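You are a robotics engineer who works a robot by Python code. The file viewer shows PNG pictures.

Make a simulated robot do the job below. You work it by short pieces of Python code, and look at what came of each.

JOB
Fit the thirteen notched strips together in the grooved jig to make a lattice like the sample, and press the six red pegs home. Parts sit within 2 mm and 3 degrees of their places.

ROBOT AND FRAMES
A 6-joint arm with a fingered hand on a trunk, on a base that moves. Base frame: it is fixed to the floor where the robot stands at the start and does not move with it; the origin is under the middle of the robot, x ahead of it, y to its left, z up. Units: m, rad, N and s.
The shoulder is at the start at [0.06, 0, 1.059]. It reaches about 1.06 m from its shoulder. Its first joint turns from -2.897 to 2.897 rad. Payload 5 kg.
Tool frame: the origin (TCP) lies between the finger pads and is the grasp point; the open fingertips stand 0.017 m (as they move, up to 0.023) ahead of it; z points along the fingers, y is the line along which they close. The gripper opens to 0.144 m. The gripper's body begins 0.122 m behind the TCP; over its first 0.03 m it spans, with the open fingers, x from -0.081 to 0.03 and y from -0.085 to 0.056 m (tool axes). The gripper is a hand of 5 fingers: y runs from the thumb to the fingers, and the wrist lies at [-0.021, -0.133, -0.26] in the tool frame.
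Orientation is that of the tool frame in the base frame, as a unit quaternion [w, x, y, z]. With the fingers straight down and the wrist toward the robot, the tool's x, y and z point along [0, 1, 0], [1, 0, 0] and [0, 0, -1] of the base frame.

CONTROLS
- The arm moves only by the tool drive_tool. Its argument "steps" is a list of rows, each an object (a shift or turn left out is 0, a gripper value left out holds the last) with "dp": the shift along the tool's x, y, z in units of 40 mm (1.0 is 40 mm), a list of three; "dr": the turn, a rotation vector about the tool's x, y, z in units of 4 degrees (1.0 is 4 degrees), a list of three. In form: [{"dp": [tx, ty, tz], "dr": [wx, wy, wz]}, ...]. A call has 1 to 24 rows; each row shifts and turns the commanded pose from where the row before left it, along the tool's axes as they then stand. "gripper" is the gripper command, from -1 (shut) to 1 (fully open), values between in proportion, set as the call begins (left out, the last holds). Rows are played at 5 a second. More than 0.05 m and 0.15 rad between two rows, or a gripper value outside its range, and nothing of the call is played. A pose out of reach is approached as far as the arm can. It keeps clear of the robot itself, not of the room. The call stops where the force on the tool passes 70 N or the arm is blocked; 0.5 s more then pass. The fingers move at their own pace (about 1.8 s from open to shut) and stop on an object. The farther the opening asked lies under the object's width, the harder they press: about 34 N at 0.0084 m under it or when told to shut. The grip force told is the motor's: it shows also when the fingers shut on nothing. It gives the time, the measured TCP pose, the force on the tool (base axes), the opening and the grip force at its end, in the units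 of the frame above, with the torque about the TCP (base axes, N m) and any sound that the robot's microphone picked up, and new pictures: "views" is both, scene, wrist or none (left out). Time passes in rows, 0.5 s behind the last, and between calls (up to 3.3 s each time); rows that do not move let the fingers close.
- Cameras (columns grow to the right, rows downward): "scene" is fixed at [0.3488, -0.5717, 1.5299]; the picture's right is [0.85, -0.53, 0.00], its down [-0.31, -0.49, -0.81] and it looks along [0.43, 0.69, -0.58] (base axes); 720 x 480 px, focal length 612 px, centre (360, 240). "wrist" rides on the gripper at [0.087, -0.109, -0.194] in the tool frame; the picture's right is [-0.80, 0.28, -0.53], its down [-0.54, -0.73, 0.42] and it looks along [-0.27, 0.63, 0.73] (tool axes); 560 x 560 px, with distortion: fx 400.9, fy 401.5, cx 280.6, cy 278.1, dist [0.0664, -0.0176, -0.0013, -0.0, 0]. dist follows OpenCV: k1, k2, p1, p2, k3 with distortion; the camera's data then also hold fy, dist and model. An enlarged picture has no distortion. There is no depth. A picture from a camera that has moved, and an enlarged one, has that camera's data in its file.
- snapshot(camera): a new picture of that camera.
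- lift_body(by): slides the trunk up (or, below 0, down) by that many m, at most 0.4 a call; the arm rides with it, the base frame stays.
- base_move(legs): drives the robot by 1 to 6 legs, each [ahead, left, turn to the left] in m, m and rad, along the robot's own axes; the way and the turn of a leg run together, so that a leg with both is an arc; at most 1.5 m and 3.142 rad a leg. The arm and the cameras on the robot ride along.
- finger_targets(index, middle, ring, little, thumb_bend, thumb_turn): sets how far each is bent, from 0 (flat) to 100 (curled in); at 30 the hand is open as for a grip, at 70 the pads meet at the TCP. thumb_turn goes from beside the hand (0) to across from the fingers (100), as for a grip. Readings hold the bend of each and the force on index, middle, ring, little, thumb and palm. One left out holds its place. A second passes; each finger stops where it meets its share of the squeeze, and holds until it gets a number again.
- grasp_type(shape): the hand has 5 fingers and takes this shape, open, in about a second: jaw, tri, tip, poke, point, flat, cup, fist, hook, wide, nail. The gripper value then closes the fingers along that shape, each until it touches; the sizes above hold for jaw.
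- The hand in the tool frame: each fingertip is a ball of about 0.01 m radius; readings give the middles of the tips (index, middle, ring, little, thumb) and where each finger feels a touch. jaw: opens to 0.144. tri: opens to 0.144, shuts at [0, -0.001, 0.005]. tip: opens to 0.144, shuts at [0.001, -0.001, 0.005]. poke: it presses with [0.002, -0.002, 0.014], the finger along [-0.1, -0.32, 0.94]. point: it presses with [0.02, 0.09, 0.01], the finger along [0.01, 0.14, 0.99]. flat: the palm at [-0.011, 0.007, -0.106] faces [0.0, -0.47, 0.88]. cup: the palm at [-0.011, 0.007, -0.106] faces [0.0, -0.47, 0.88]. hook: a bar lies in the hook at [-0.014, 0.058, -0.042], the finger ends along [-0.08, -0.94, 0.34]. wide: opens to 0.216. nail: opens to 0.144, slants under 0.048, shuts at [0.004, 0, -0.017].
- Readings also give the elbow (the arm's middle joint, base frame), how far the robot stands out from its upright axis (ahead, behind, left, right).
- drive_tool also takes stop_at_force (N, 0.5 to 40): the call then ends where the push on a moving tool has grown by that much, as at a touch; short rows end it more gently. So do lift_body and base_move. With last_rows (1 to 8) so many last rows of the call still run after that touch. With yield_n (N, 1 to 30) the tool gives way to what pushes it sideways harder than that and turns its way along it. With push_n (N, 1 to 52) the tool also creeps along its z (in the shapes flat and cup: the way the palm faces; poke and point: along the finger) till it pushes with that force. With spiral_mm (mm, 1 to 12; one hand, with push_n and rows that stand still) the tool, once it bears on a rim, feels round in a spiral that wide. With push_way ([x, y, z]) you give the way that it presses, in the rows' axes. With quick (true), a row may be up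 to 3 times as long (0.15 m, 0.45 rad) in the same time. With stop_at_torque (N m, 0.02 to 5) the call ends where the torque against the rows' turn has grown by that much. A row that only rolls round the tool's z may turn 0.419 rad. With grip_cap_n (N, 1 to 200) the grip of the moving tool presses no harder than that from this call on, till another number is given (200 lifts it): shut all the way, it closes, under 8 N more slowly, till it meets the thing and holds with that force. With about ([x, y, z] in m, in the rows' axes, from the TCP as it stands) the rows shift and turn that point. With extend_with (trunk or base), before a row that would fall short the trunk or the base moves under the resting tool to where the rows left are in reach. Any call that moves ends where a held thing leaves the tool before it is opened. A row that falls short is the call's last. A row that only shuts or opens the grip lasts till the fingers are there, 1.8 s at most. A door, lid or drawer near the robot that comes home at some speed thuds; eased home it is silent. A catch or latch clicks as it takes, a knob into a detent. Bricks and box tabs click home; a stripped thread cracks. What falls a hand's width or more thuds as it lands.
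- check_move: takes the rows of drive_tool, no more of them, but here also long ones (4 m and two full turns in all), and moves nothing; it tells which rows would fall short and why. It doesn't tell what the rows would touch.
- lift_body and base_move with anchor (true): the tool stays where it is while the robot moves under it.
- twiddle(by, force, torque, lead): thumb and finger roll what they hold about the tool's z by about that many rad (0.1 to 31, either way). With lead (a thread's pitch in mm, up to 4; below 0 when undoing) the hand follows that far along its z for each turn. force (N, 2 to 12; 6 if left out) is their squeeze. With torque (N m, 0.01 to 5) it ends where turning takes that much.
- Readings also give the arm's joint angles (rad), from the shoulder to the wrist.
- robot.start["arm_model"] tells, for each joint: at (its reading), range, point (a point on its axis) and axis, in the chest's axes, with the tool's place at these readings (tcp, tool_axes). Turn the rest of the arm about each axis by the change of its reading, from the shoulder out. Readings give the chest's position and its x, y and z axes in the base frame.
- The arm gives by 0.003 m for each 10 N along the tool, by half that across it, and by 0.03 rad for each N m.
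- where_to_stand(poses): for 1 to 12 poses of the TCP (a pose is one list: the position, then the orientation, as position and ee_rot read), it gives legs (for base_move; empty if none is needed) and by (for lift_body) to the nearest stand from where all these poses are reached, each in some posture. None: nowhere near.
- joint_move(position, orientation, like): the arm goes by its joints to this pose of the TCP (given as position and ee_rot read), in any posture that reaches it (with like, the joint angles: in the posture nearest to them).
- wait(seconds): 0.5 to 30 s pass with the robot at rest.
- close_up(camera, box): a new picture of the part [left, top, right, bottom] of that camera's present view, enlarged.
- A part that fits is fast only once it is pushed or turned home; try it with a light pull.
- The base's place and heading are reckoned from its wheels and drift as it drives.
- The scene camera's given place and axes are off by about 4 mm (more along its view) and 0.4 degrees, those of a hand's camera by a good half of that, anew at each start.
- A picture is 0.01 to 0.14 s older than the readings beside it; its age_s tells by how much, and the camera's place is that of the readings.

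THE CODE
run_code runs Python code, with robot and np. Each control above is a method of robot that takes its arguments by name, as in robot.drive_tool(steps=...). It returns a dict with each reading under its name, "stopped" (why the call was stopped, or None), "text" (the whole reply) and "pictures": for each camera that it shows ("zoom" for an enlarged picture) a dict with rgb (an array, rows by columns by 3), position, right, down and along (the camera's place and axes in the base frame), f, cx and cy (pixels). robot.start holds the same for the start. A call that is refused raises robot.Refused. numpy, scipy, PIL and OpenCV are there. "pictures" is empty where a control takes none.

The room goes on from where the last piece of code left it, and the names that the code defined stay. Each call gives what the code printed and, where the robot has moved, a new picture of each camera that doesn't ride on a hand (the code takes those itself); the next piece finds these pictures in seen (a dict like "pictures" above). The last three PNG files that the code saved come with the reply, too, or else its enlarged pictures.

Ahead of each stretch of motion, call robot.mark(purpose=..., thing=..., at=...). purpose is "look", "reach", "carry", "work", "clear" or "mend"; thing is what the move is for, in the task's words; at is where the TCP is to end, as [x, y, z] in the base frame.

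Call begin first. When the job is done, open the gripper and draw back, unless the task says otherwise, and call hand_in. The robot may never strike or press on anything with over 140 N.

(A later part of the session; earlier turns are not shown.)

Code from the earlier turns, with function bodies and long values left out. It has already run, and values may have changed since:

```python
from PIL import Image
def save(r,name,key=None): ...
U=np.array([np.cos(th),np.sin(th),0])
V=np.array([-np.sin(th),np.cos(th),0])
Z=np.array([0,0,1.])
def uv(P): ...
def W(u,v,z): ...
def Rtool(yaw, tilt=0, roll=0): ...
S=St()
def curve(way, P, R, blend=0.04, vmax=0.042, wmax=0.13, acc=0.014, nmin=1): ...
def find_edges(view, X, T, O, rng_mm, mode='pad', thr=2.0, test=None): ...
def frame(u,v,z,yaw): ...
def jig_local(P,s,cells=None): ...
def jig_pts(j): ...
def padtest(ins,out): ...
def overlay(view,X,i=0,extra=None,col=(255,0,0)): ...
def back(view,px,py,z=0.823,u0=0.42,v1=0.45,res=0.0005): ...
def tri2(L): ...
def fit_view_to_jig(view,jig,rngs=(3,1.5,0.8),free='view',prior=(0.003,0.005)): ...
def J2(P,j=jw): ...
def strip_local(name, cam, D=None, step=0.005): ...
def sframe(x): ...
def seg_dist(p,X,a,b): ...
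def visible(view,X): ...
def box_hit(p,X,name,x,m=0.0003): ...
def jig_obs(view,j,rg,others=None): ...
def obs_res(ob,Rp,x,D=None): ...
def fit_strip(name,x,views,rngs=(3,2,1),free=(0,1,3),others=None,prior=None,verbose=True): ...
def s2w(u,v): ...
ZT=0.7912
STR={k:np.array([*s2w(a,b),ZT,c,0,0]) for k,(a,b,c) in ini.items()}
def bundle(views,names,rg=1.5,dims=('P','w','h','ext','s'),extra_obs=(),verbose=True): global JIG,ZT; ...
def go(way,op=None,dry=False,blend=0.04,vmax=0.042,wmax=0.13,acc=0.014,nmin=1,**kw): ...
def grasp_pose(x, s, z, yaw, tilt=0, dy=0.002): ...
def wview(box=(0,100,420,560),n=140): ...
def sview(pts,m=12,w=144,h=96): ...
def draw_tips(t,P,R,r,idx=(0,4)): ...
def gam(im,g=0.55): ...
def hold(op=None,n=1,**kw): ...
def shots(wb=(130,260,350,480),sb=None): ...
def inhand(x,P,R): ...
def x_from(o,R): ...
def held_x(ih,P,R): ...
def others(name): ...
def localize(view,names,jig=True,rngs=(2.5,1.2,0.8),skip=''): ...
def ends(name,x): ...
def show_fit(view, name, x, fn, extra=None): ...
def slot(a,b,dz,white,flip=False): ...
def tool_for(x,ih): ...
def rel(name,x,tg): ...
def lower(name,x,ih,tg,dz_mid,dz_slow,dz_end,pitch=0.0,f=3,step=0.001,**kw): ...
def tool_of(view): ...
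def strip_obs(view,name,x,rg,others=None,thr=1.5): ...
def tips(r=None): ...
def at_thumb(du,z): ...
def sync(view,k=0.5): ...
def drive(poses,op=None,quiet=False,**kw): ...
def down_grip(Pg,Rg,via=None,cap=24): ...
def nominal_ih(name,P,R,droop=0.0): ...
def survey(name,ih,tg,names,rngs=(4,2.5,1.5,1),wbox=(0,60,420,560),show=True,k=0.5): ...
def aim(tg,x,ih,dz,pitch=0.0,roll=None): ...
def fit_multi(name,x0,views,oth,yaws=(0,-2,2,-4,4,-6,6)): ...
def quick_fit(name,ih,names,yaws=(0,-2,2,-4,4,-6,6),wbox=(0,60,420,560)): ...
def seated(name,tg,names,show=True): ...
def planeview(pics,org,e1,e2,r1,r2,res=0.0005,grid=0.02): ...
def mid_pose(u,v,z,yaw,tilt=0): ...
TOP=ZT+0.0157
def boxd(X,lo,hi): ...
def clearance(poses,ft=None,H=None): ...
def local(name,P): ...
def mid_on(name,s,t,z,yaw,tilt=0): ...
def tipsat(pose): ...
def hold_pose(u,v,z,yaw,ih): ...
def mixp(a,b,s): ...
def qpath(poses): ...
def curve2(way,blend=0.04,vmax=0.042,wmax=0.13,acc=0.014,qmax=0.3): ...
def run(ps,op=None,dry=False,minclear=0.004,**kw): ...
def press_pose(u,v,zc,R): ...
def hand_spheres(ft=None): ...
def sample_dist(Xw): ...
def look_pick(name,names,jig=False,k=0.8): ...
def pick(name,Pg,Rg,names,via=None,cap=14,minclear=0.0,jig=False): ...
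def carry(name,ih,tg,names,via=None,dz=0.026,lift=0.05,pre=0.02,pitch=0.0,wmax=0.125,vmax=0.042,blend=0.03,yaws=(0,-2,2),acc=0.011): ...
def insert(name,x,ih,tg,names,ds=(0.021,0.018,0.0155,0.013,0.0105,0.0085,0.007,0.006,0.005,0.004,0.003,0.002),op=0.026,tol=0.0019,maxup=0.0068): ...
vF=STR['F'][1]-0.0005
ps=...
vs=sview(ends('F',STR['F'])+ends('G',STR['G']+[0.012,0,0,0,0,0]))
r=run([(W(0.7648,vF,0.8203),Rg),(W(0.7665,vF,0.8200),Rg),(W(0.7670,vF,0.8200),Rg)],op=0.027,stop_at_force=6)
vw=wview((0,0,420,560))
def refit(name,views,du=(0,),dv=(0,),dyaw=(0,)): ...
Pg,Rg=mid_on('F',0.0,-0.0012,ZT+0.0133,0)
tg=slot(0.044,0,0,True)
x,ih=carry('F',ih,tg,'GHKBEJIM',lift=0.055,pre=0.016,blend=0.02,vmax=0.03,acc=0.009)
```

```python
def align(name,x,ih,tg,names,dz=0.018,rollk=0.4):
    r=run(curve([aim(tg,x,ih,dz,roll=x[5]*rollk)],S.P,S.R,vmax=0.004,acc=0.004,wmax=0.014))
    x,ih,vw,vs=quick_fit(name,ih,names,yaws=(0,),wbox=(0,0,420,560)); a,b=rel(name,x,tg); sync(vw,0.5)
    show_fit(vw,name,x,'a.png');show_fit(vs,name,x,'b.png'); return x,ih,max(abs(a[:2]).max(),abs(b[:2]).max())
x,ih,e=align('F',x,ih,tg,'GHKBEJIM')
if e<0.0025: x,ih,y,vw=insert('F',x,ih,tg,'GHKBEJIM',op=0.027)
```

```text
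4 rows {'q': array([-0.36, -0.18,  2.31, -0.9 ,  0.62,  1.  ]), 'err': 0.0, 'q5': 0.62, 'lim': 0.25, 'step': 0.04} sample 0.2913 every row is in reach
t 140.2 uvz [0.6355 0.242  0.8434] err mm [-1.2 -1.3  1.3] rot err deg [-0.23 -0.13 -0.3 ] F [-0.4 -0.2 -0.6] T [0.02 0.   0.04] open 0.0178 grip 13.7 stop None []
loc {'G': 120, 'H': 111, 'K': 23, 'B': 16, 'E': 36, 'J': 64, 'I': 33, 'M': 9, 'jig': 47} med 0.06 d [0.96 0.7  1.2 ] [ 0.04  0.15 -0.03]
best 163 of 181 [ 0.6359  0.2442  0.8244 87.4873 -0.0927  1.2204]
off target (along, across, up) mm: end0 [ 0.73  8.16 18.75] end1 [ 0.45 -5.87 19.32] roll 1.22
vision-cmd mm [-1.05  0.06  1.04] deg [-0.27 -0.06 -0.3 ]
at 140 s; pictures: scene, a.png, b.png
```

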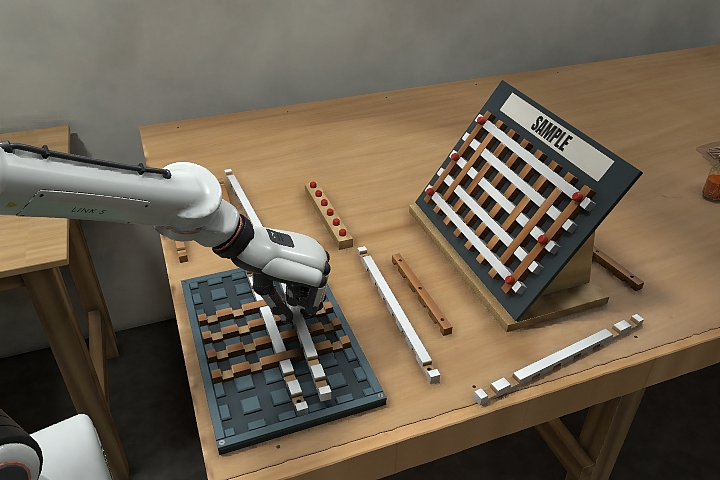

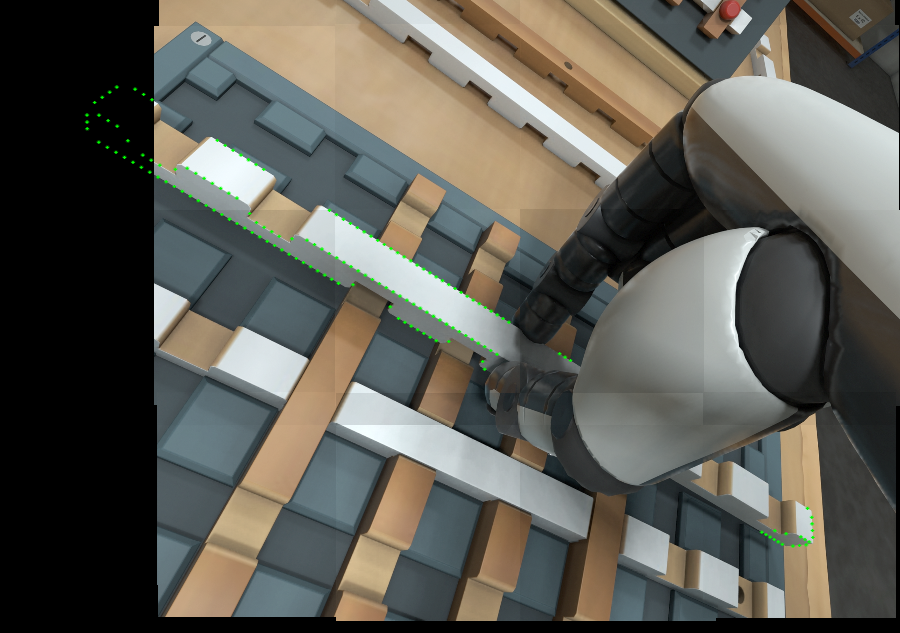

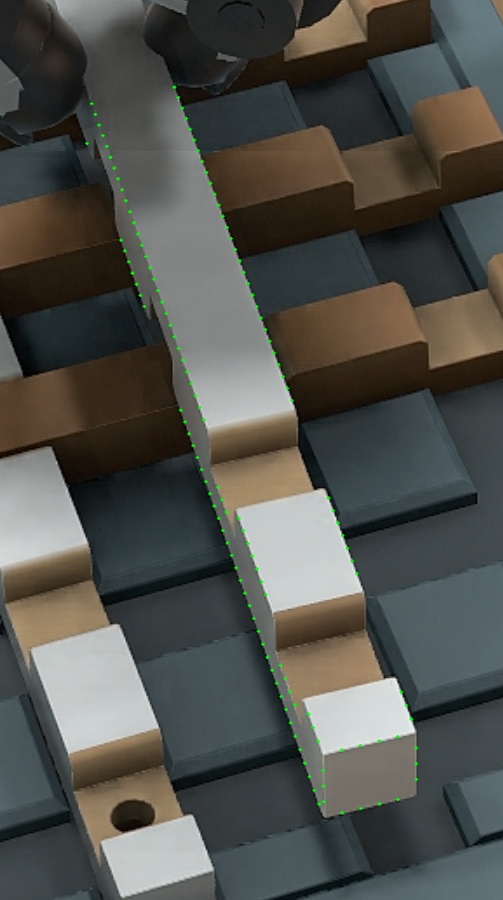

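```python
for i in range(2):
    r=robot.wait(seconds=0.5); S.r=r; print(r['fingertips'][0],r['fingertips'][4],r['touch'],r['finger forces'])
    x,ih,vw,vs=quick_fit('F',ih,'GHKBEJIM',yaws=(0,2,-2),wbox=(0,0,420,560)); rel('F',x,tg)
show_fit(vs,'F',x,'b.png')
```

```text
[0.0019, 0.0153, 0.0051] [0.0011, -0.017, 0.0031] [[0.0014, 0.0075, 0.0044], None, None, None, [0.001, -0.0081, 0.0047]] [10.0, 0.0, 0.0, 0.0, 9.9, 0.1]
loc {'G': 120, 'H': 111, 'K': 23, 'B': 17, 'E': 36, 'J': 64, 'I': 33, 'M': 9, 'jig': 44} med 0.06 d [0.94 0.52 1.24] [ 0.04  0.16 -0.03]
best 163 of 180 [ 0.636   0.2439  0.8245 87.5041  0.012   1.2505]
off target (along, across, up) mm: end0 [ 0.46  8.05 19.12] end1 [ 0.19 -5.86 19.04] roll 1.25
[0.0019, 0.0153, 0.0051] [0.0011, -0.017, 0.0031] [[0.0018, 0.008, 0.004], None, None, None, [0.0014, -0.0085, 0.0041]] [9.9, 0.0, 0.0, 0.0, 10.0, 0.0]
loc {'G': 120, 'H': 111, 'K': 23, 'B': 17, 'E': 36, 'J': 65, 'I': 33, 'M': 9, 'jig': 45} med 0.06 d [0.98 0.54 1.27] [ 0.04  0.16 -0.03]
best 162 of 181 [ 0.636   0.244   0.8245 87.5115 -0.0079  1.2407]
off target (along, across, up) mm: end0 [ 0.5   8.01 19.13] end1 [ 0.23 -5.86 19.17] roll 1.24
at 141 s; pictures: scene, b.png
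```

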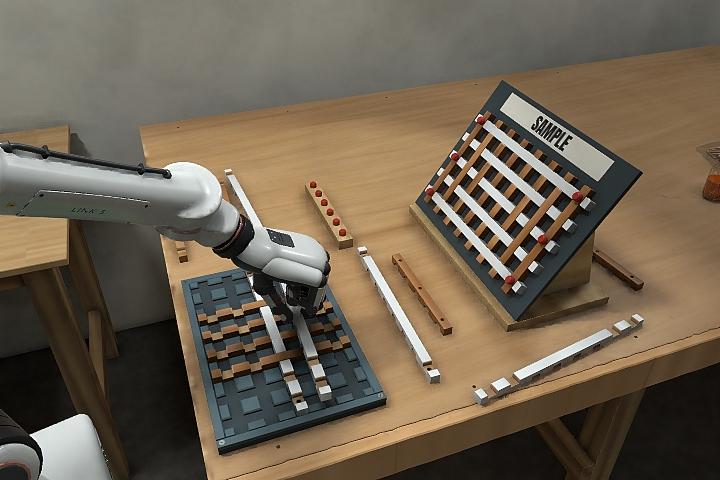

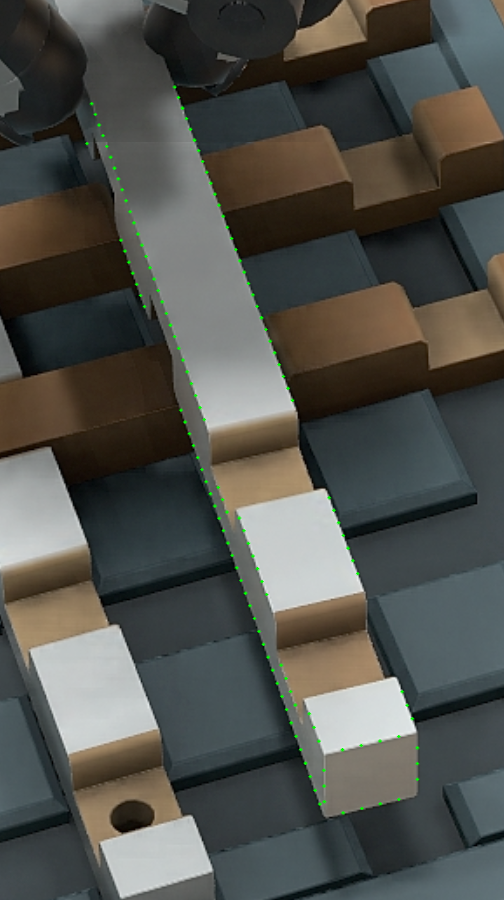

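```python
sync(vw,0.5)
def align(name,x,ih,tg,names,dz=0.018,rollk=0.5):
    ps=curve([aim(tg,x,ih,dz,roll=x[5]*rollk)],S.P,S.R,vmax=0.004,acc=0.002,wmax=0.012,nmin=3)
    r=run(ps+[ps[-1]])
    x,ih,vw,vs=quick_fit(name,ih,names,yaws=(0,1.5,-1.5),wbox=(0,0,420,560)); a,b=rel(name,x,tg); sync(vw,0.5)
    show_fit(vw,name,x,'a.png');show_fit(vs,name,x,'b.png'); return x,ih,max(abs(a[:2]).max(),abs(b[:2]).max())
x,ih,e=align('F',x,ih,tg,'GHKBEJIM',dz=0.017,rollk=1)
if e<0.0028: x,ih,y,vw=insert('F',x,ih,tg,'GHKBEJIM',op=0.027)
```

```text
vision-cmd mm [-0.47 -0.14  0.66] deg [-0.13 -0.02 -0.11]
6 rows {'q': array([-0.35, -0.18,  2.32, -0.88,  0.59,  0.95]), 'err': 0.0, 'q5': 0.59, 'lim': 0.25, 'step': 0.01} sample 0.2906 every row is in reach
t 142.4 uvz [0.6382 0.241  0.8409] err mm [ 1.4 -1.8 -0.2] rot err deg [ 0.09 -0.16 -0.01] F [-0.8 -0.1  0.4] T [0.01 0.   0.  ] open 0.0178 grip 14.4 stop None []
loc {'G': 116, 'H': 106, 'K': 16, 'B': 16, 'E': 36, 'J': 61, 'I': 34, 'M': 9, 'jig': 46} med 0.06 d [-0.01 -0.    0.51] [-0.06  0.08 -0.09]
best 170 of 181 [ 0.6372  0.244   0.8223 89.7639 -0.0677  1.2026]
off target (along, across, up) mm: end0 [ 0.37 -0.1  16.66] end1 [ 0.37 -0.14 17.07] roll 1.20
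vision-cmd mm [ 0.02  0.35 -0.01] deg [ 0.08 -0.    0.01]
10 rows {'q': array([-0.35, -0.16,  2.34, -0.94,  0.56,  1.04]), 'err': 0.0, 'q5': 0.56, 'lim': 0.22, 'step': 0.02} sample 0.2875 every row is in reach
t 144.6 uvz [0.6356 0.2424 0.8316] err mm [-1.  -0.4  0. ] rot err deg [ 0.4  -0.5  -0.12] F [-0.7 -0.2 -0.8] T [-0.    0.01  0.01] open 0.0178 grip 14.2 stop stopped in row 8: the force on the tool changed by as much as was asked; the commanded pose now lies on the row's line, as far along as the tool got []
[[0.0025, 0.008, 0.0037], None, None, None, [0.001, -0.0084, 0.0042]]
loc {'G': 114, 'H': 105, 'K': 23, 'B': 14, 'E': 38, 'J': 57, 'I': 38, 'M': 9, 'jig': 48} med 0.06 d [ 0.06 -0.02  1.42] [-0.06  0.17 -0.04]
best 147 of 164 [ 0.6364  0.2434  0.8126 90.5503 -0.6473  0.625 ]
off target (along, across, up) mm: end0 [-0.16 -1.72  5.21] end1 [-0.21  3.03  9.18] roll 0.62
vision-cmd mm [-0.44 -0.   -0.66] deg [ 0.3  -0.22 -0.03]
NOT released
at 145 s; pictures: scene, a.png, b.png
```

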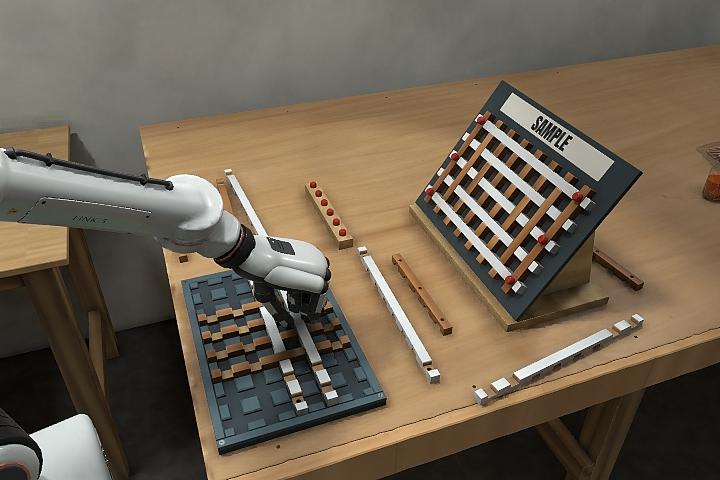

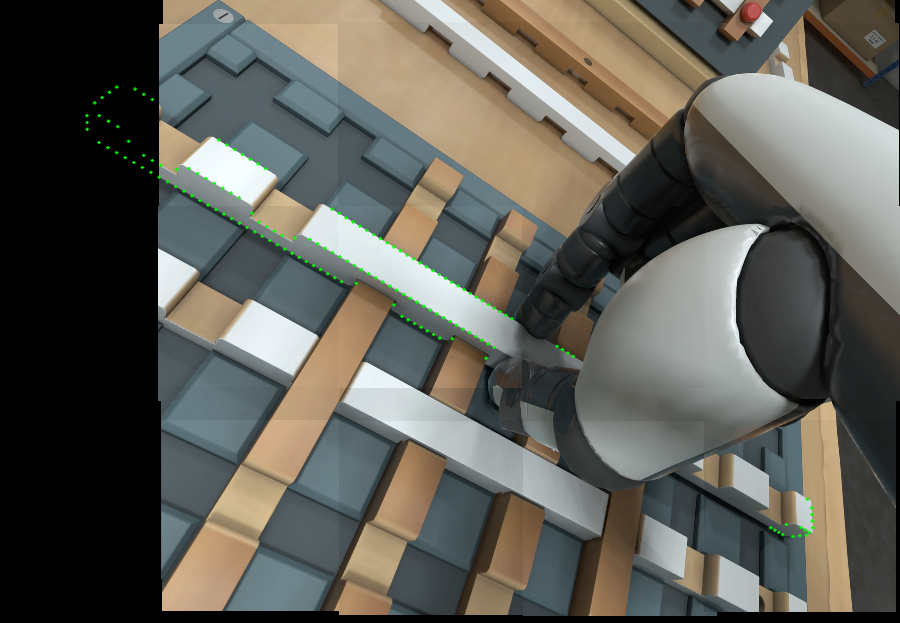

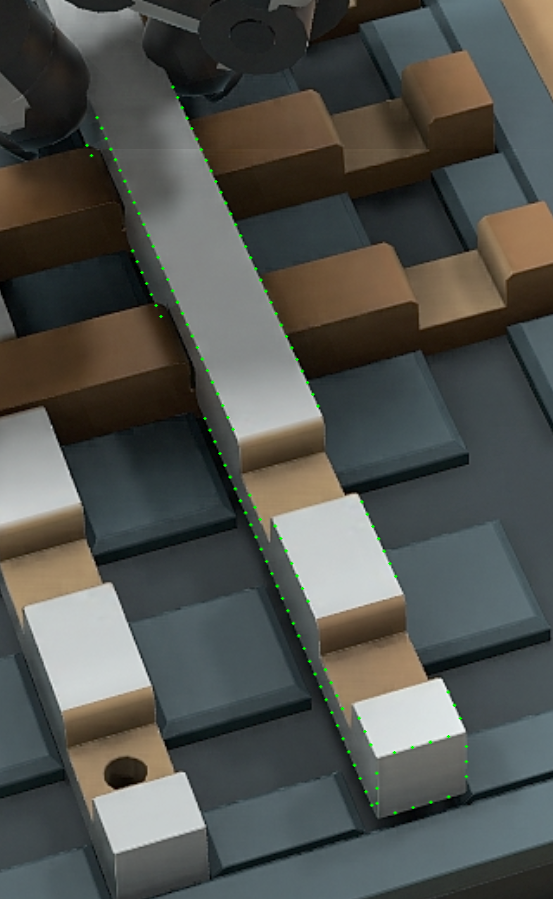

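```python
sync(vw,0.6)
x[2]+=0.002
x,ih,y,vw=insert('F',x,ih,tg,'GHKBEJIM',ds=(0.0078,0.0076,0.007,0.006,0.005,0.004,0.003,0.002),op=0.027)
```

```text
vision-cmd mm [-0.22 -0.   -0.33] deg [ 0.15 -0.11 -0.02]
8 rows {'q': array([-0.36, -0.16,  2.35, -0.98,  0.57,  1.09]), 'err': 0.0, 'q5': 0.56, 'lim': 0.22, 'step': 0.03} sample 0.2879 every row is in reach
t 146.5 uvz [0.6365 0.2423 0.8292] err mm [-0.3 -1.   0. ] rot err deg [-0.05 -0.16  0.19] F [ 0.5 -0.1 -0.1] T [ 0.   -0.01  0.  ] open 0.0177 grip 14.2 stop stopped in row 7: the force on the tool changed by as much as was asked; the commanded pose now lies on the row's line, as far along as the tool got []
[[0.0023, 0.0077, 0.0032], None, None, None, [0.0006, -0.008, 0.0042]]
loc {'G': 116, 'H': 106, 'K': 19, 'B': 13, 'E': 38, 'J': 59, 'I': 37, 'M': 9, 'jig': 42} med 0.06 d [1.27 0.99 1.23] [-0.02  0.14 -0.09]
best 154 of 173 [ 0.6374  0.243   0.811  89.9527  0.064   0.4412]
off target (along, across, up) mm: end0 [-0.6  -0.95  5.8 ] end1 [-0.6   0.18  5.41] roll 0.44
vision-cmd mm [ 0.28 -0.47  0.3 ] deg [-0.05 -0.05  0.25]
t 147.6 uvz [0.6364 0.2419 0.829 ] err mm [-0.5 -1.1 -0.4] rot err deg [-0.03 -0.14  0.06] F [ 0.5 -0.2  1.2] T [0.01 0.   0.03] open 0.0269 grip 0.2 stop None []
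loc {'G': 116, 'H': 106, 'K': 19, 'B': 14, 'E': 38, 'J': 57, 'I': 37, 'M': 9, 'jig': 41} med 0.07 d [1.11 0.97 1.03] [-0.01  0.1  -0.08]
F [ 0.6374  0.2431  0.806  89.8109 -0.1213  0.2255] [(64, 0.02), (64, 0.04)]
off target (along, across, up) mm: end0 [-0.53 -0.44  0.18] end1 [-0.53 -0.19  0.93] roll 0.23
at 148 s; pictures: scene, a.png, b.png
```

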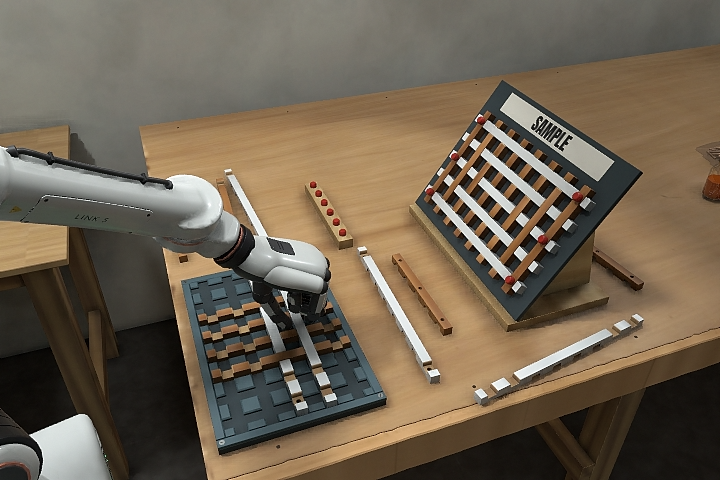

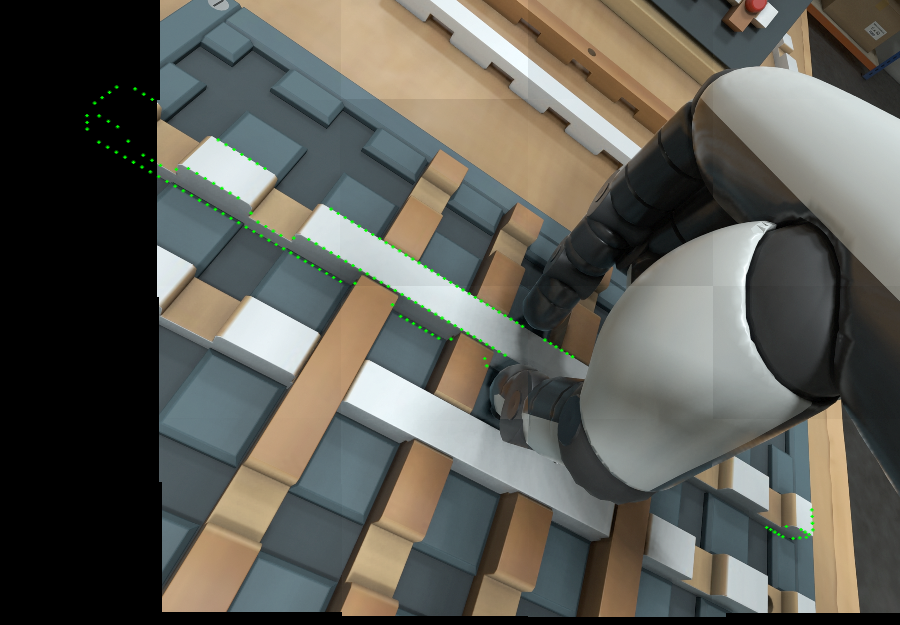

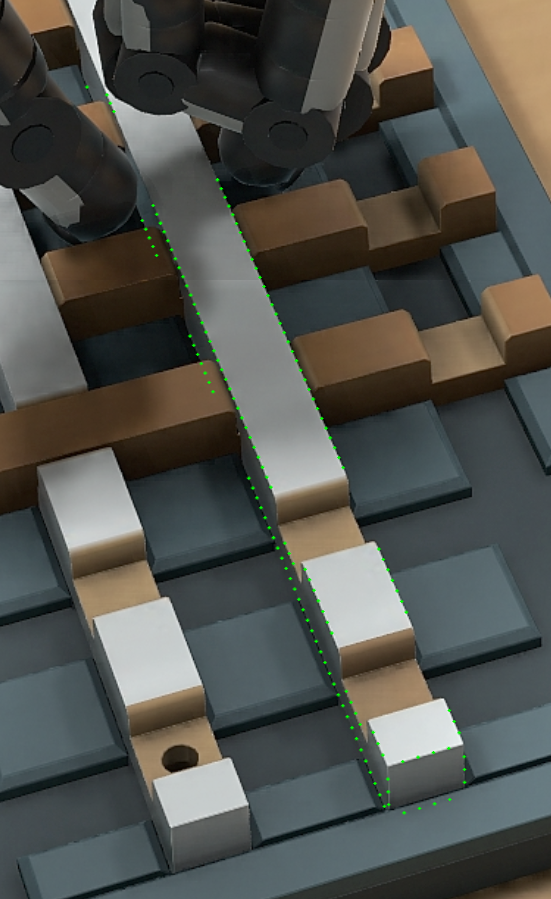

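```python
STR['F']=y.copy(); DONE='BEJIMF'; sync(vw,0.3)
Pg,Rg=mid_on('K',0.0,0.0,ZT+0.0133,90,-36); print(uv(Pg),clearance([(Pg,Rg)]))
robot.mark(purpose='reach',thing='second white strip with four notches below',at=[float(a) for a in Pg])
way=[(S.P+0.045*Z,S.R),mid_pose(0.84,0.09,0.885,55,-6),(Pg+0.05*Z-0.01*U,Rg),(Pg+0.024*Z,Rg)]
r=run(curve2(way,0.035,0.047,0.14))
vw=look_pick('K','GHK'); print(r['fingertips'][0],r['fingertips'][4],r['opening'])
vs=sview(ends('F',STR['F']),w=120,h=80); y=fit_strip('F',slot(0.044,0,0,True),[vs],free=(0,1,3),rngs=(2,1)); rel('F',y,tg); y=fit_strip('F',y,[vs],free=(0,1,2,3,4),rngs=(1,1)); rel('F',y,tg)
show_fit(vs,'F',y,'a.png')
```

```text
vision-cmd mm [ 0.09 -0.56 -0.23] deg [ 0.   -0.06  0.14]
[1.0184 0.0363 0.8109] (np.float64(0.0356), 0, array([-0.044,  0.042, -0.065,  0.012]))
20 rows {'q': array([ 0.43,  0.94,  0.84,  0.49,  1.44, -2.84]), 'err': 0.0, 'q5': 0.48, 'lim': 0.16, 'step': 0.3} sample 0.0424 every row is in reach
t 152.8 uvz [1.0201 0.0369 0.8359] err mm [1.7 0.6 1. ] rot err deg [-0.11  0.09  0.04] F [ 0.1 -1.1  0.3] T [-0.04  0.01 -0.02] open 0.0266 grip 0.0 stop None []
loc {'H': 87, 'K': 100} med 0.02 d [ 0.99 -0.17 -0.69] [-0.12 -0.09 -0.11]
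vision-cmd mm [2.23 1.92 0.23] deg [-0.3   0.09  0.05]
index [ 3.7 25.3 37.4] thumb [  2.8 -23.8  38.4]
[-0.0007, 0.0238, 0.0057] [-0.0004, -0.0253, 0.0046] 0.0266
F [ 0.6349  0.2431  0.8054 90.641   0.      0.    ] [(14, 0.03)]
off target (along, across, up) mm: end0 [-0.46 -0.55  0.  ] end1 [-0.5  4.8  0. ] roll 0.00
F [ 0.6377  0.2448  0.7991 89.9367  1.2322  0.    ] [(10, 0.02)]
off target (along, across, up) mm: end0 [ 1.23 -1.15 -2.56] end1 [  1.15  -0.12 -10.13] roll 0.00
at 153 s; pictures: scene, a.png
```

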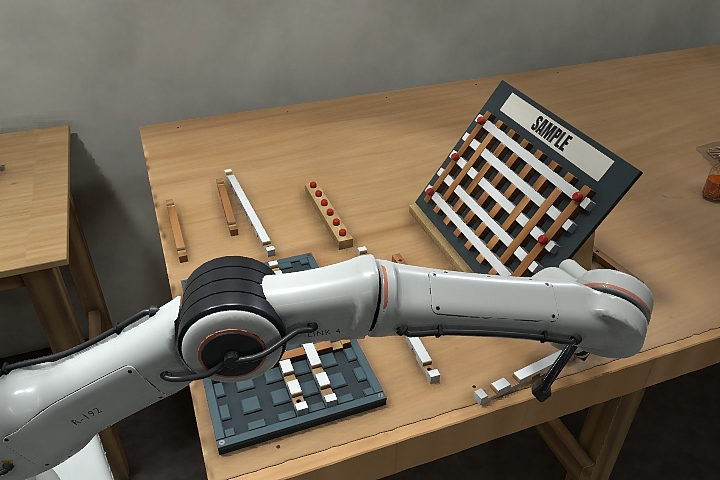

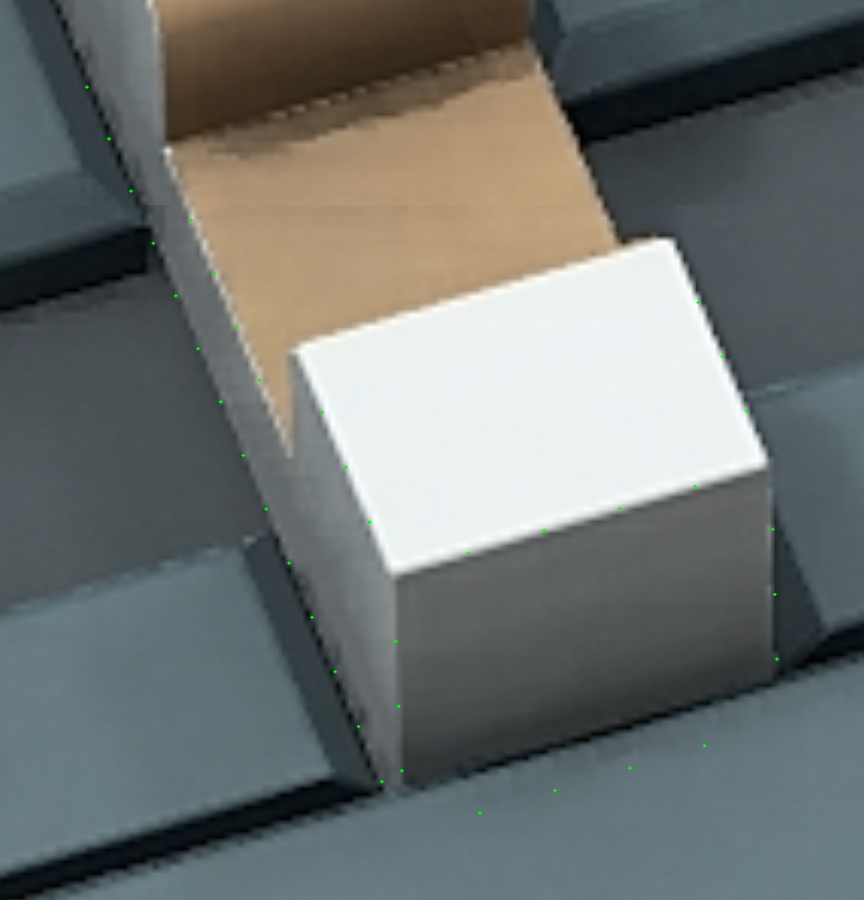

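```python
ih=pick('K',Pg,Rg,'GHK',cap=13); print(ih)
def carry(name,ih,tg,names,via=None,dz=0.026,lift=0.05,pre=0.02,pitch=0.0,wmax=0.125,vmax=0.042,blend=0.03,yaws=(0,-2,2),acc=0.011,settle=1,qmax=0.35):
    y=tg.copy(); y[2]+=dz; y[4]=pitch; Ph,Rh=tool_for(y,ih)
    way=(via if via is not None else [(S.P+lift*Z,S.R)])+[(Ph+pre*Z,Rh),(Ph,Rh)]
    ps=curve2(way,blend,vmax,wmax,acc,qmax)
    ps=ps+[ps[-1]]*max(0,min(settle,24-len(ps)))
    dS=min(sample_dist(np.linspace(*ends(name,held_x(ih,*p))[:2],12)).min() for p in ps); print('strip to sample',round(dS,3)); assert dS>0.018
    r=run(ps,minclear=0.0)
    x,ih,vw,vs=quick_fit(name,ih,names,yaws=yaws,wbox=(0,0,420,560)); rel(name,x,tg); sync(vw,0.8); print('grip',r['finger forces'][0],r['finger forces'][4],'ih',(ih[0]*1000).round(1))
    show_fit(vw,name,x,'a.png');show_fit(vs,name,x,'b.png'); return x,ih
tg=slot(-0.044,0,0,True,flip=True)
robot.mark(purpose='carry',thing='second white strip with four notches below to the second row',at=[float(a) for a in tool_for(tg,ih)[0]])
via=[(S.P+0.04*Z,S.R),hold_pose(0.85,0.10,0.955,8.6-58,ih)]
y=tg.copy(); y[2]+=0.027; Ph,Rh=tool_for(y,ih)
ps=curve2(via+[(Ph+0.025*Z,Rh),(Ph,Rh)],0.07,0.046,0.135,0.011,0.38); run(ps,dry=True)
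```

```text
13 rows {'q': array([ 0.42,  0.95,  0.89,  0.52,  1.39, -2.87]), 'err': 0.0, 'q5': 1.39, 'lim': 0.13, 'step': 0.01} sample 0.0348 every row is in reach
t 155.6 uvz [1.0179 0.0347 0.8111] err mm [-0.5 -1.6  0. ] rot err deg [ 0.14  0.13 -0.  ] F [0.1 0.3 0.5] T [ 0.01 -0.01  0.03] open 0.028 grip 10.6 stop stopped in row 12: the force on the tool changed by as much as was asked; the commanded pose now lies on the row's line, as far along as the tool got []
touch [[0.0019, 0.008, 0.0026], None, None, None, [0.0008, -0.0106, 0.0048]]
loc {'H': 97, 'K': 92} med 0.02 d [ 1.23 -0.06 -0.92] [-0.06  0.05  0.06]
vision-cmd mm [-0.42 -0.37 -1.2 ] deg [0.23 0.11 0.1 ]
index [-3.5 15.6 12.2] thumb [ -2.  -18.6  14.9]
t 156.3 uvz [1.0168 0.0355 0.8119] err mm [-1.4 -0.6  1.4] rot err deg [ 0.29  0.02 -0.09] F [-0.1  0.5  1.2] T [-0.05 -0.04 -0.02] open 0.0218 grip 12.8 stop None []
[[0.0002, 0.0082, 0.0048], None, None, None, [0.0002, -0.0081, 0.0024]] [7.4, 0.1, 0.0, 0.0, 7.6, 0.0]
loc {'H': 98} med 0.04 d [ 0.85  0.01 -0.6 ] [-0.14 -0.04  0.01]
K [1.0209 0.0371 0.7934 8.6973 0.     0.    ] [(92, 0.02)]
vision-cmd mm [-0.48 -0.32  0.27] deg [ 0.09 -0.05  0.  ]
(array([0.0075, 0.0007, 0.0161]), array([[-0.8087,  0.0031, -0.5882],
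       [ 0.0011,  1.    ,  0.0036],
       [ 0.5882,  0.0023, -0.8087]]))
21 rows {'q': array([-0.82,  0.02,  2.18, -1.36,  1.5 ,  0.83]), 'err': 0.0, 'q5': 0.42, 'lim': 0.13, 'step': 0.38} sample 0.038 every row is in reach
at 156 s; pictures: scene, 1471_zoom.png, 1472_zoom.png, 1473_zoom.png
```

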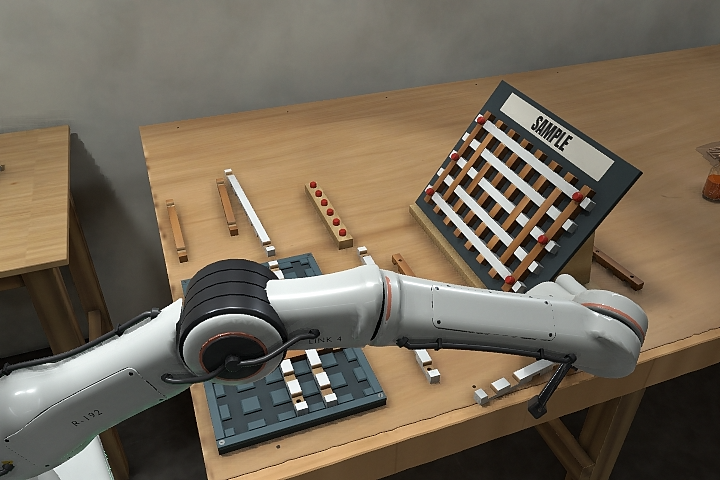

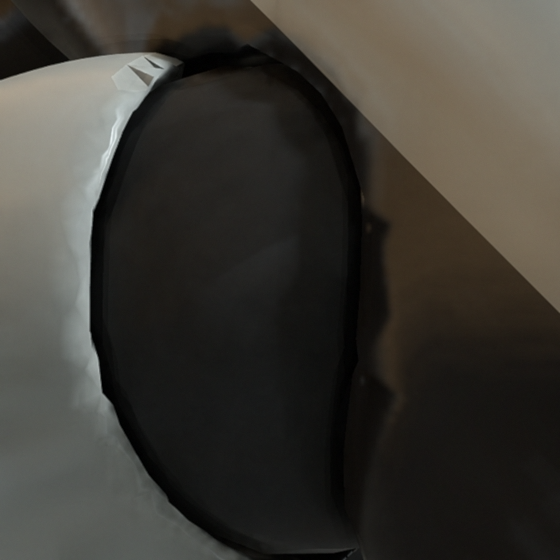

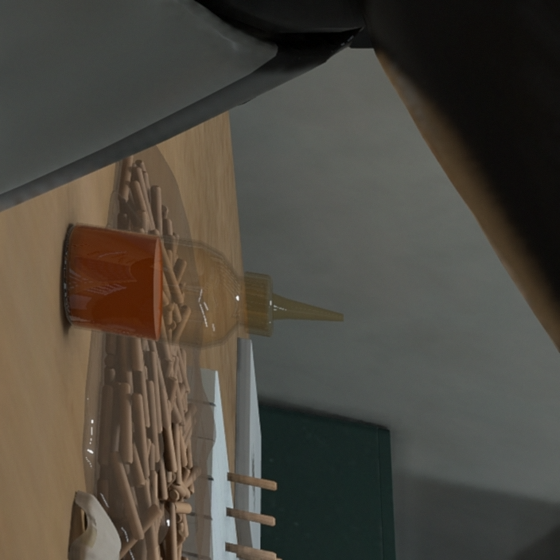

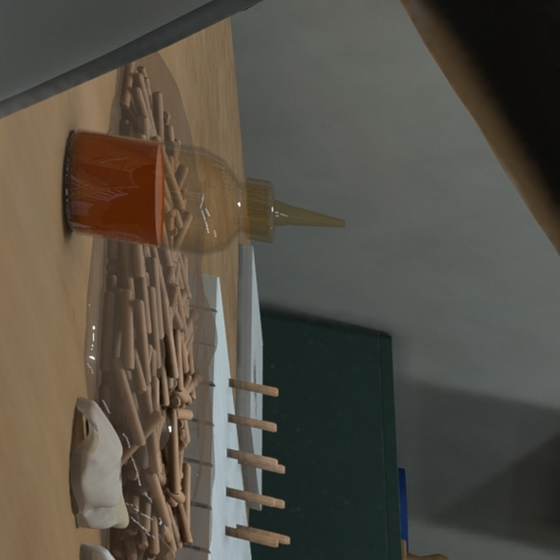

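```python
x,ih=carry('K',ih,tg,'GHBEJIMF',via=via,dz=0.027,pre=0.025,blend=0.07,vmax=0.042,wmax=0.125,acc=0.010,qmax=0.37,settle=2)
```

```text
strip to sample 0.06
24 rows {'q': array([-0.82,  0.02,  2.18, -1.36,  1.5 ,  0.83]), 'err': 0.0, 'q5': 0.42, 'lim': 0.13, 'step': 0.36} sample 0.0378 every row is in reach
t 162.1 uvz [0.5476 0.2457 0.8506] err mm [-0.7 -1.6  0.8] rot err deg [-0.15  0.02 -0.21] F [-0.3 -0.2 -0.1] T [ 0.02 -0.05  0.01] open 0.0182 grip 12.9 stop None []
loc {'G': 134, 'H': 109, 'B': 50, 'E': 54, 'J': 31, 'I': 56, 'M': 25, 'F': 58, 'jig': 51} med 0.12 d [-0.45  0.78 -0.57] [ 0.01 -0.04 -0.05]
best 186 of 207 [  0.5478   0.2446   0.8306 -89.7409   0.153   -2.1716]
off target (along, across, up) mm: end0 [-0.66 -2.7  25.63] end1 [-0.68  0.27 24.69] roll -2.17
vision-cmd mm [-0.59  0.49 -0.69] deg [-0.13  0.05 -0.14]
grip 9.2 9.1 ih [ 8.4  0.1 16.9]
at 162 s; pictures: scene, a.png, b.png
```

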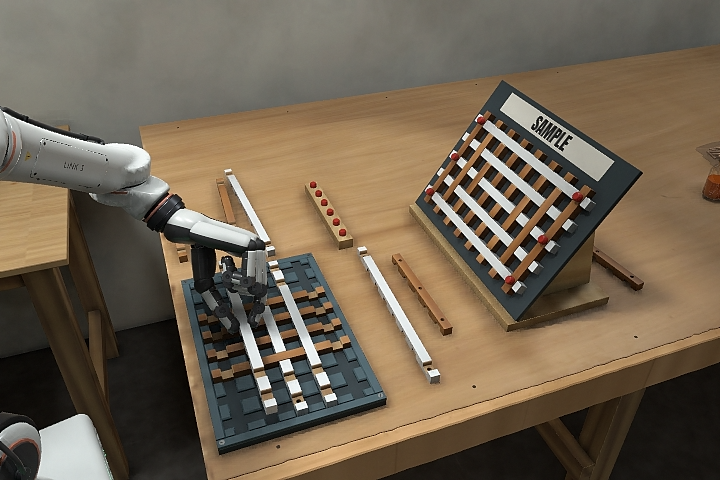

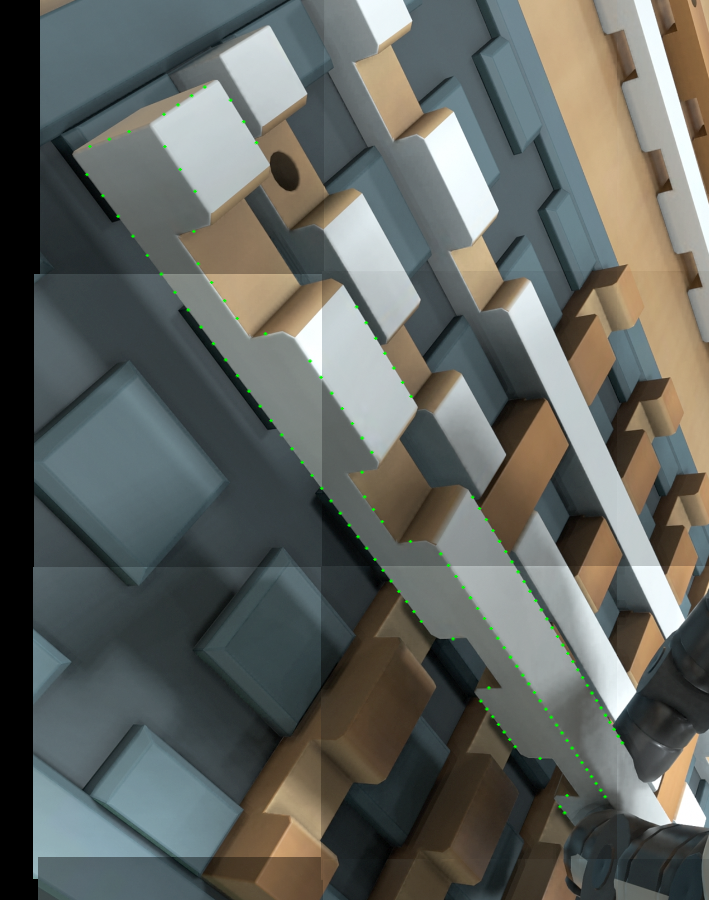

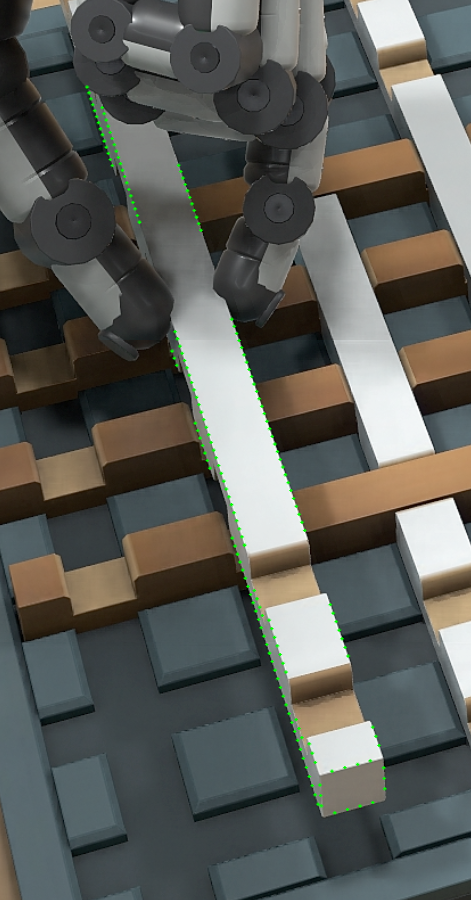

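```python
vwc=wview((0,0,420,560)); vwc.held=('K',x); localize(vwc,'GHBEJIM'); vsc=sview(ends('F',STR['F']),w=120,h=80)
y=fit_strip('F',STR['F'],[vwc,vsc],free=range(6),rngs=(2,1,1),prior=[.003,.003,.003,3,3,3],others={'K':x}); rel('F',y,slot(0.044,0,0,True)); STR['F']=y
def align(name,x,ih,tg,names,dz=0.018,rollk=0.5):
    way=[aim(tg,x,ih,dz,roll=x[5]*rollk)]
    if dz<0.016 and x[2]-tg[2]>0.021: way=[aim(tg,x,ih,0.018,roll=x[5]*rollk)]+way
    ps=curve(way,S.P,S.R,blend=0.002,vmax=0.004,acc=0.002,wmax=0.012,nmin=3)
    r=run(ps+[ps[-1]],stop_at_force=4)
    x,ih,vw,vs=quick_fit(name,ih,names,yaws=(0,1.5,-1.5),wbox=(0,0,420,560)); a,b=rel(name,x,tg); sync(vw,0.6)
    show_fit(vw,name,x,'a.png');show_fit(vs,name,x,'b.png'); return x,ih,max(abs(a[:2]).max(),abs(b[:2]).max())
def insert(name,x,ih,tg,names,ds=(0.021,0.018,0.0155,0.013,0.0105,0.0085,0.007,0.006,0.005,0.004,0.003,0.002),op=0.026,tol=0.0019,maxup=0.0068,rollk=1.0):
    z0=x[2]-tg[2]
    ps=[aim(tg,x,ih,d,roll=x[5]*rollk) for d in ds if d<z0-0.0003]
    r=run(ps,stop_at_force=2.5); print(r['touch'])
    x,ih,vw,vs=quick_fit(name,ih,names,yaws=(0,),wbox=(0,0,420,560)); a,b=rel(name,x,tg); sync(vw,0.5)
    ok=max(abs(a[:2]).max(),abs(b[:2]).max())<tol and (a[2]+b[2])/2<maxup
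    if not ok:
        show_fit(vw,name,x,'a.png');show_fit(vs,name,x,'b.png'); print('NOT released'); return x,ih,None,vw
    robot.mark(purpose='clear',thing='the strip just set in',at=[float(c) for c in S.P])
    r=hold(op); y,vw,vs=seated(name,tg,names); return x,ih,y,vw
x,ih,e=align('K',x,ih,tg,'GHBEJIMF',dz=0.012,rollk=0.5)
if e<0.0032: x,ih,y,vw=insert('K',x,ih,tg,'GHBEJIMF',op=0.028)
```

```text
loc {'G': 134, 'H': 109, 'B': 50, 'E': 54, 'J': 51, 'I': 56, 'M': 25, 'jig': 48} med 0.09 d [-0.46  0.78 -0.63] [ 0.01 -0.05 -0.05]
F [ 0.6377  0.2433  0.8054 89.765  -0.0115 -0.5431] [(77, 0.01), (113, 0.03)]
off target (along, across, up) mm: end0 [-0.27 -0.62  0.01] end1 [-0.27 -0.64  0.08] roll -0.54
6 rows {'q': array([-0.82,  0.05,  2.19, -1.38,  1.48,  0.89]), 'err': 0.0, 'q5': 1.48, 'lim': 0.37, 'step': 0.02} sample 0.3726 every row is in reach
t 163.5 uvz [0.5473 0.2458 0.8364] err mm [-1.2 -1.4  0.4] rot err deg [ 0.23 -0.15 -0.14] F [ 0.3 -0.6  0.2] T [-0.01  0.01  0.02] open 0.0181 grip 12.8 stop None []
loc {'G': 128, 'H': 95, 'B': 37, 'E': 60, 'J': 53, 'I': 57, 'M': 18, 'F': 53, 'jig': 46} med 0.13 d [-0.23  1.09  1.2 ] [ 0.01  0.1  -0.09]
best 171 of 196 [  0.5481   0.2449   0.8169 -90.8365  -0.0611  -0.7404]
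off target (along, across, up) mm: end0 [-0.89  0.9  11.32] end1 [-0.91 -2.82 11.7 ] roll -0.74
vision-cmd mm [-0.98  0.86 -0.65] deg [ 0.06 -0.02 -0.04]
8 rows {'q': array([-0.82,  0.06,  2.21, -1.38,  1.45,  0.92]), 'err': 0.0, 'q5': 1.45, 'lim': 0.36, 'step': 0.02} sample 0.3715 every row is in reach
t 165.0 uvz [0.55   0.2459 0.831 ] err mm [ 1.5 -1.2  0. ] rot err deg [-0.15 -0.02 -0.06] F [-0.2  0.2 -0.1] T [ 0.01  0.01 -0.01] open 0.0175 grip 12.9 stop stopped in row 5: the force on the tool changed by as much as was asked; the commanded pose now lies on the row's line, as far along as the tool got []
[[0.0022, 0.008, 0.0039], None, None, None, [0.0013, -0.0085, 0.0023]]
loc {'G': 124, 'H': 95, 'B': 34, 'E': 60, 'J': 53, 'I': 60, 'M': 17, 'F': 52, 'jig': 49} med 0.11 d [0.09 0.47 1.09] [-0.07  0.1  -0.07]
best 176 of 194 [  0.5494   0.2441   0.8118 -89.7691  -0.2274  -0.2768]
off target (along, across, up) mm: end0 [-0.19 -1.04  5.7 ] end1 [-0.2  1.8  7.1] roll -0.28
vision-cmd mm [ 0.61 -0.08 -0.6 ] deg [-0.09  0.   -0.09]
t 166.5 uvz [0.55   0.2459 0.8312] err mm [ 1.1 -1.1  0.5] rot err deg [-0.1  -0.02 -0.01] F [-0.5 -0.2  0.3] T [-0.04 -0.01 -0.02] open 0.0268 grip 0.0 stop None []
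loc {'G': 99, 'H': 73, 'B': 36, 'E': 64, 'J': 44, 'I': 65, 'M': 19, 'F': 46, 'jig': 52} med 0.11 d [0.18 0.4  0.98] [-0.06  0.09 -0.07]
K [  0.5493   0.244    0.8055 269.8252   0.052    0.1668] [(68, 0.03), (95, 0.02)]
off target (along, across, up) mm: end0 [-0.01  0.11  0.25] end1 [-0.01  0.45 -0.07] roll 0.17
at 166 s; pictures: scene, a.png, b.png
```

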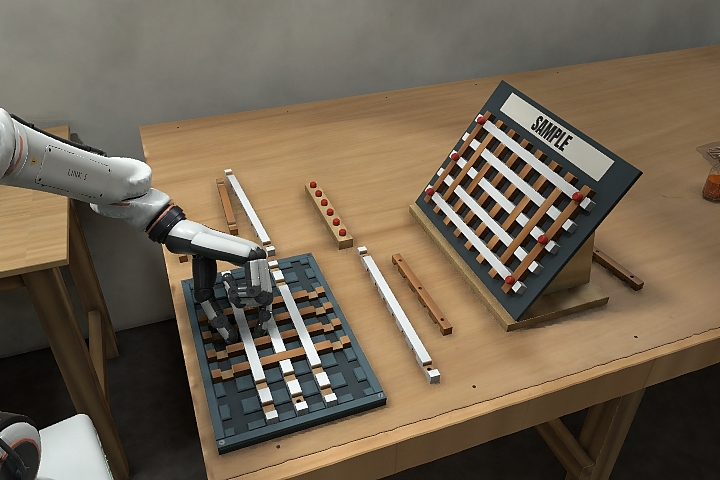

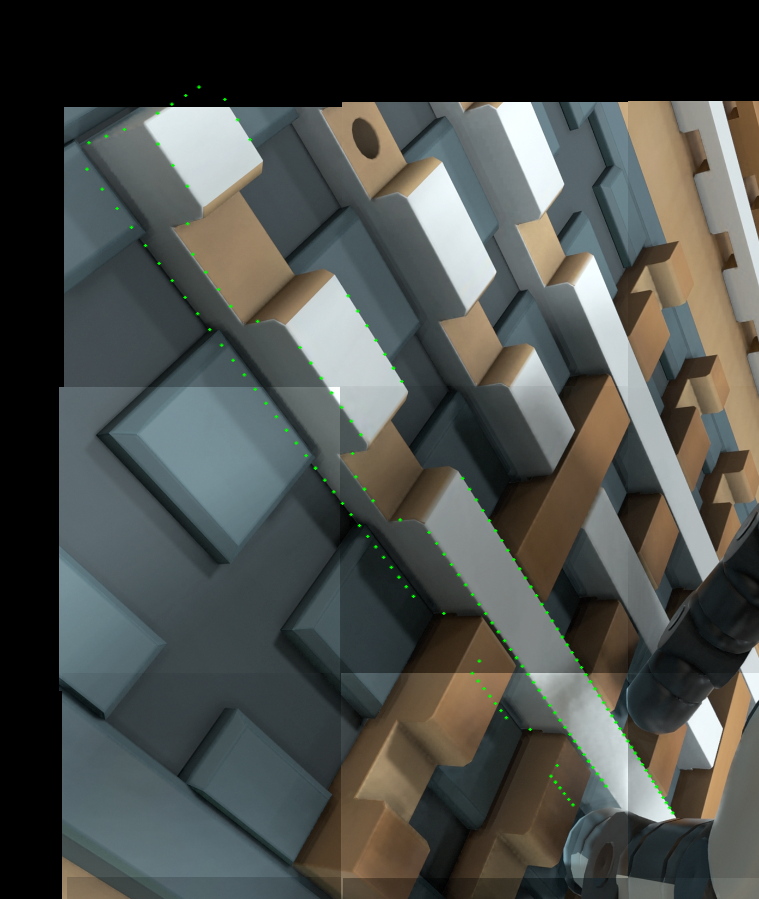

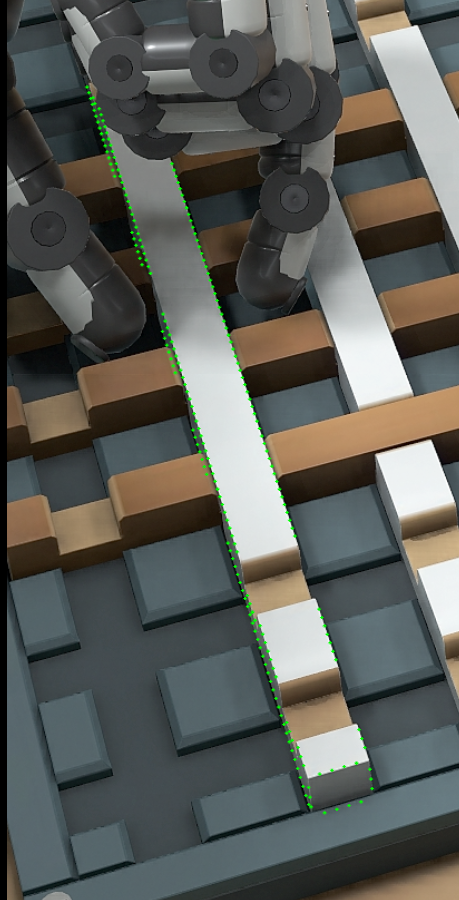

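```python
STR['K']=y.copy(); DONE='BEJIMFK'; sync(vw,0.3)
Pg,Rg=mid_on('A',-0.022,0.0,ZT+0.0133,0); print(uv(Pg))
robot.mark(purpose='reach',thing='brown strip with three notches below',at=[float(a) for a in Pg])
way=[(S.P+0.045*Z,S.R),(Pg+0.06*Z,Rg),(Pg+0.024*Z,Rg)]
r=run(curve2(way,0.03))
vw=look_pick('A','ACD'); print(r['fingertips'][0],r['fingertips'][4],r['opening']); save(robot.snapshot(camera='wrist'),'a.png');
```

```text
vision-cmd mm [ 0.4   0.03 -0.26] deg [-0.03 -0.01 -0.04]
[0.4832 0.5992 0.8117]
13 rows {'q': array([-1.1 ,  0.38,  1.64, -1.07,  1.24,  1.32]), 'err': 0.0, 'q5': 1.24, 'lim': 0.36, 'step': 0.07} sample 0.3689 every row is in reach
t 169.6 uvz [0.4815 0.5963 0.8374] err mm [-1.7 -2.9  1.7] rot err deg [-0.13 -0.34 -0.04] F [0.2 1.  0.2] T [ 0.01  0.02 -0.01] open 0.0273 grip 0.1 stop None []
loc {'A': 74, 'C': 110, 'D': 14} med 0.04 d [-1.38  0.63  0.99] [-0.03 -0.01  0.07]
vision-cmd mm [-2.62 -1.29  1.  ] deg [-0.06 -0.22  0.16]
index [-23.1 -20.   37.4] thumb [-23.4  27.5  39.1]
[0.0004, 0.0226, 0.006] [0.0003, -0.0249, 0.0041] 0.0273
at 170 s; pictures: scene, a.png
```

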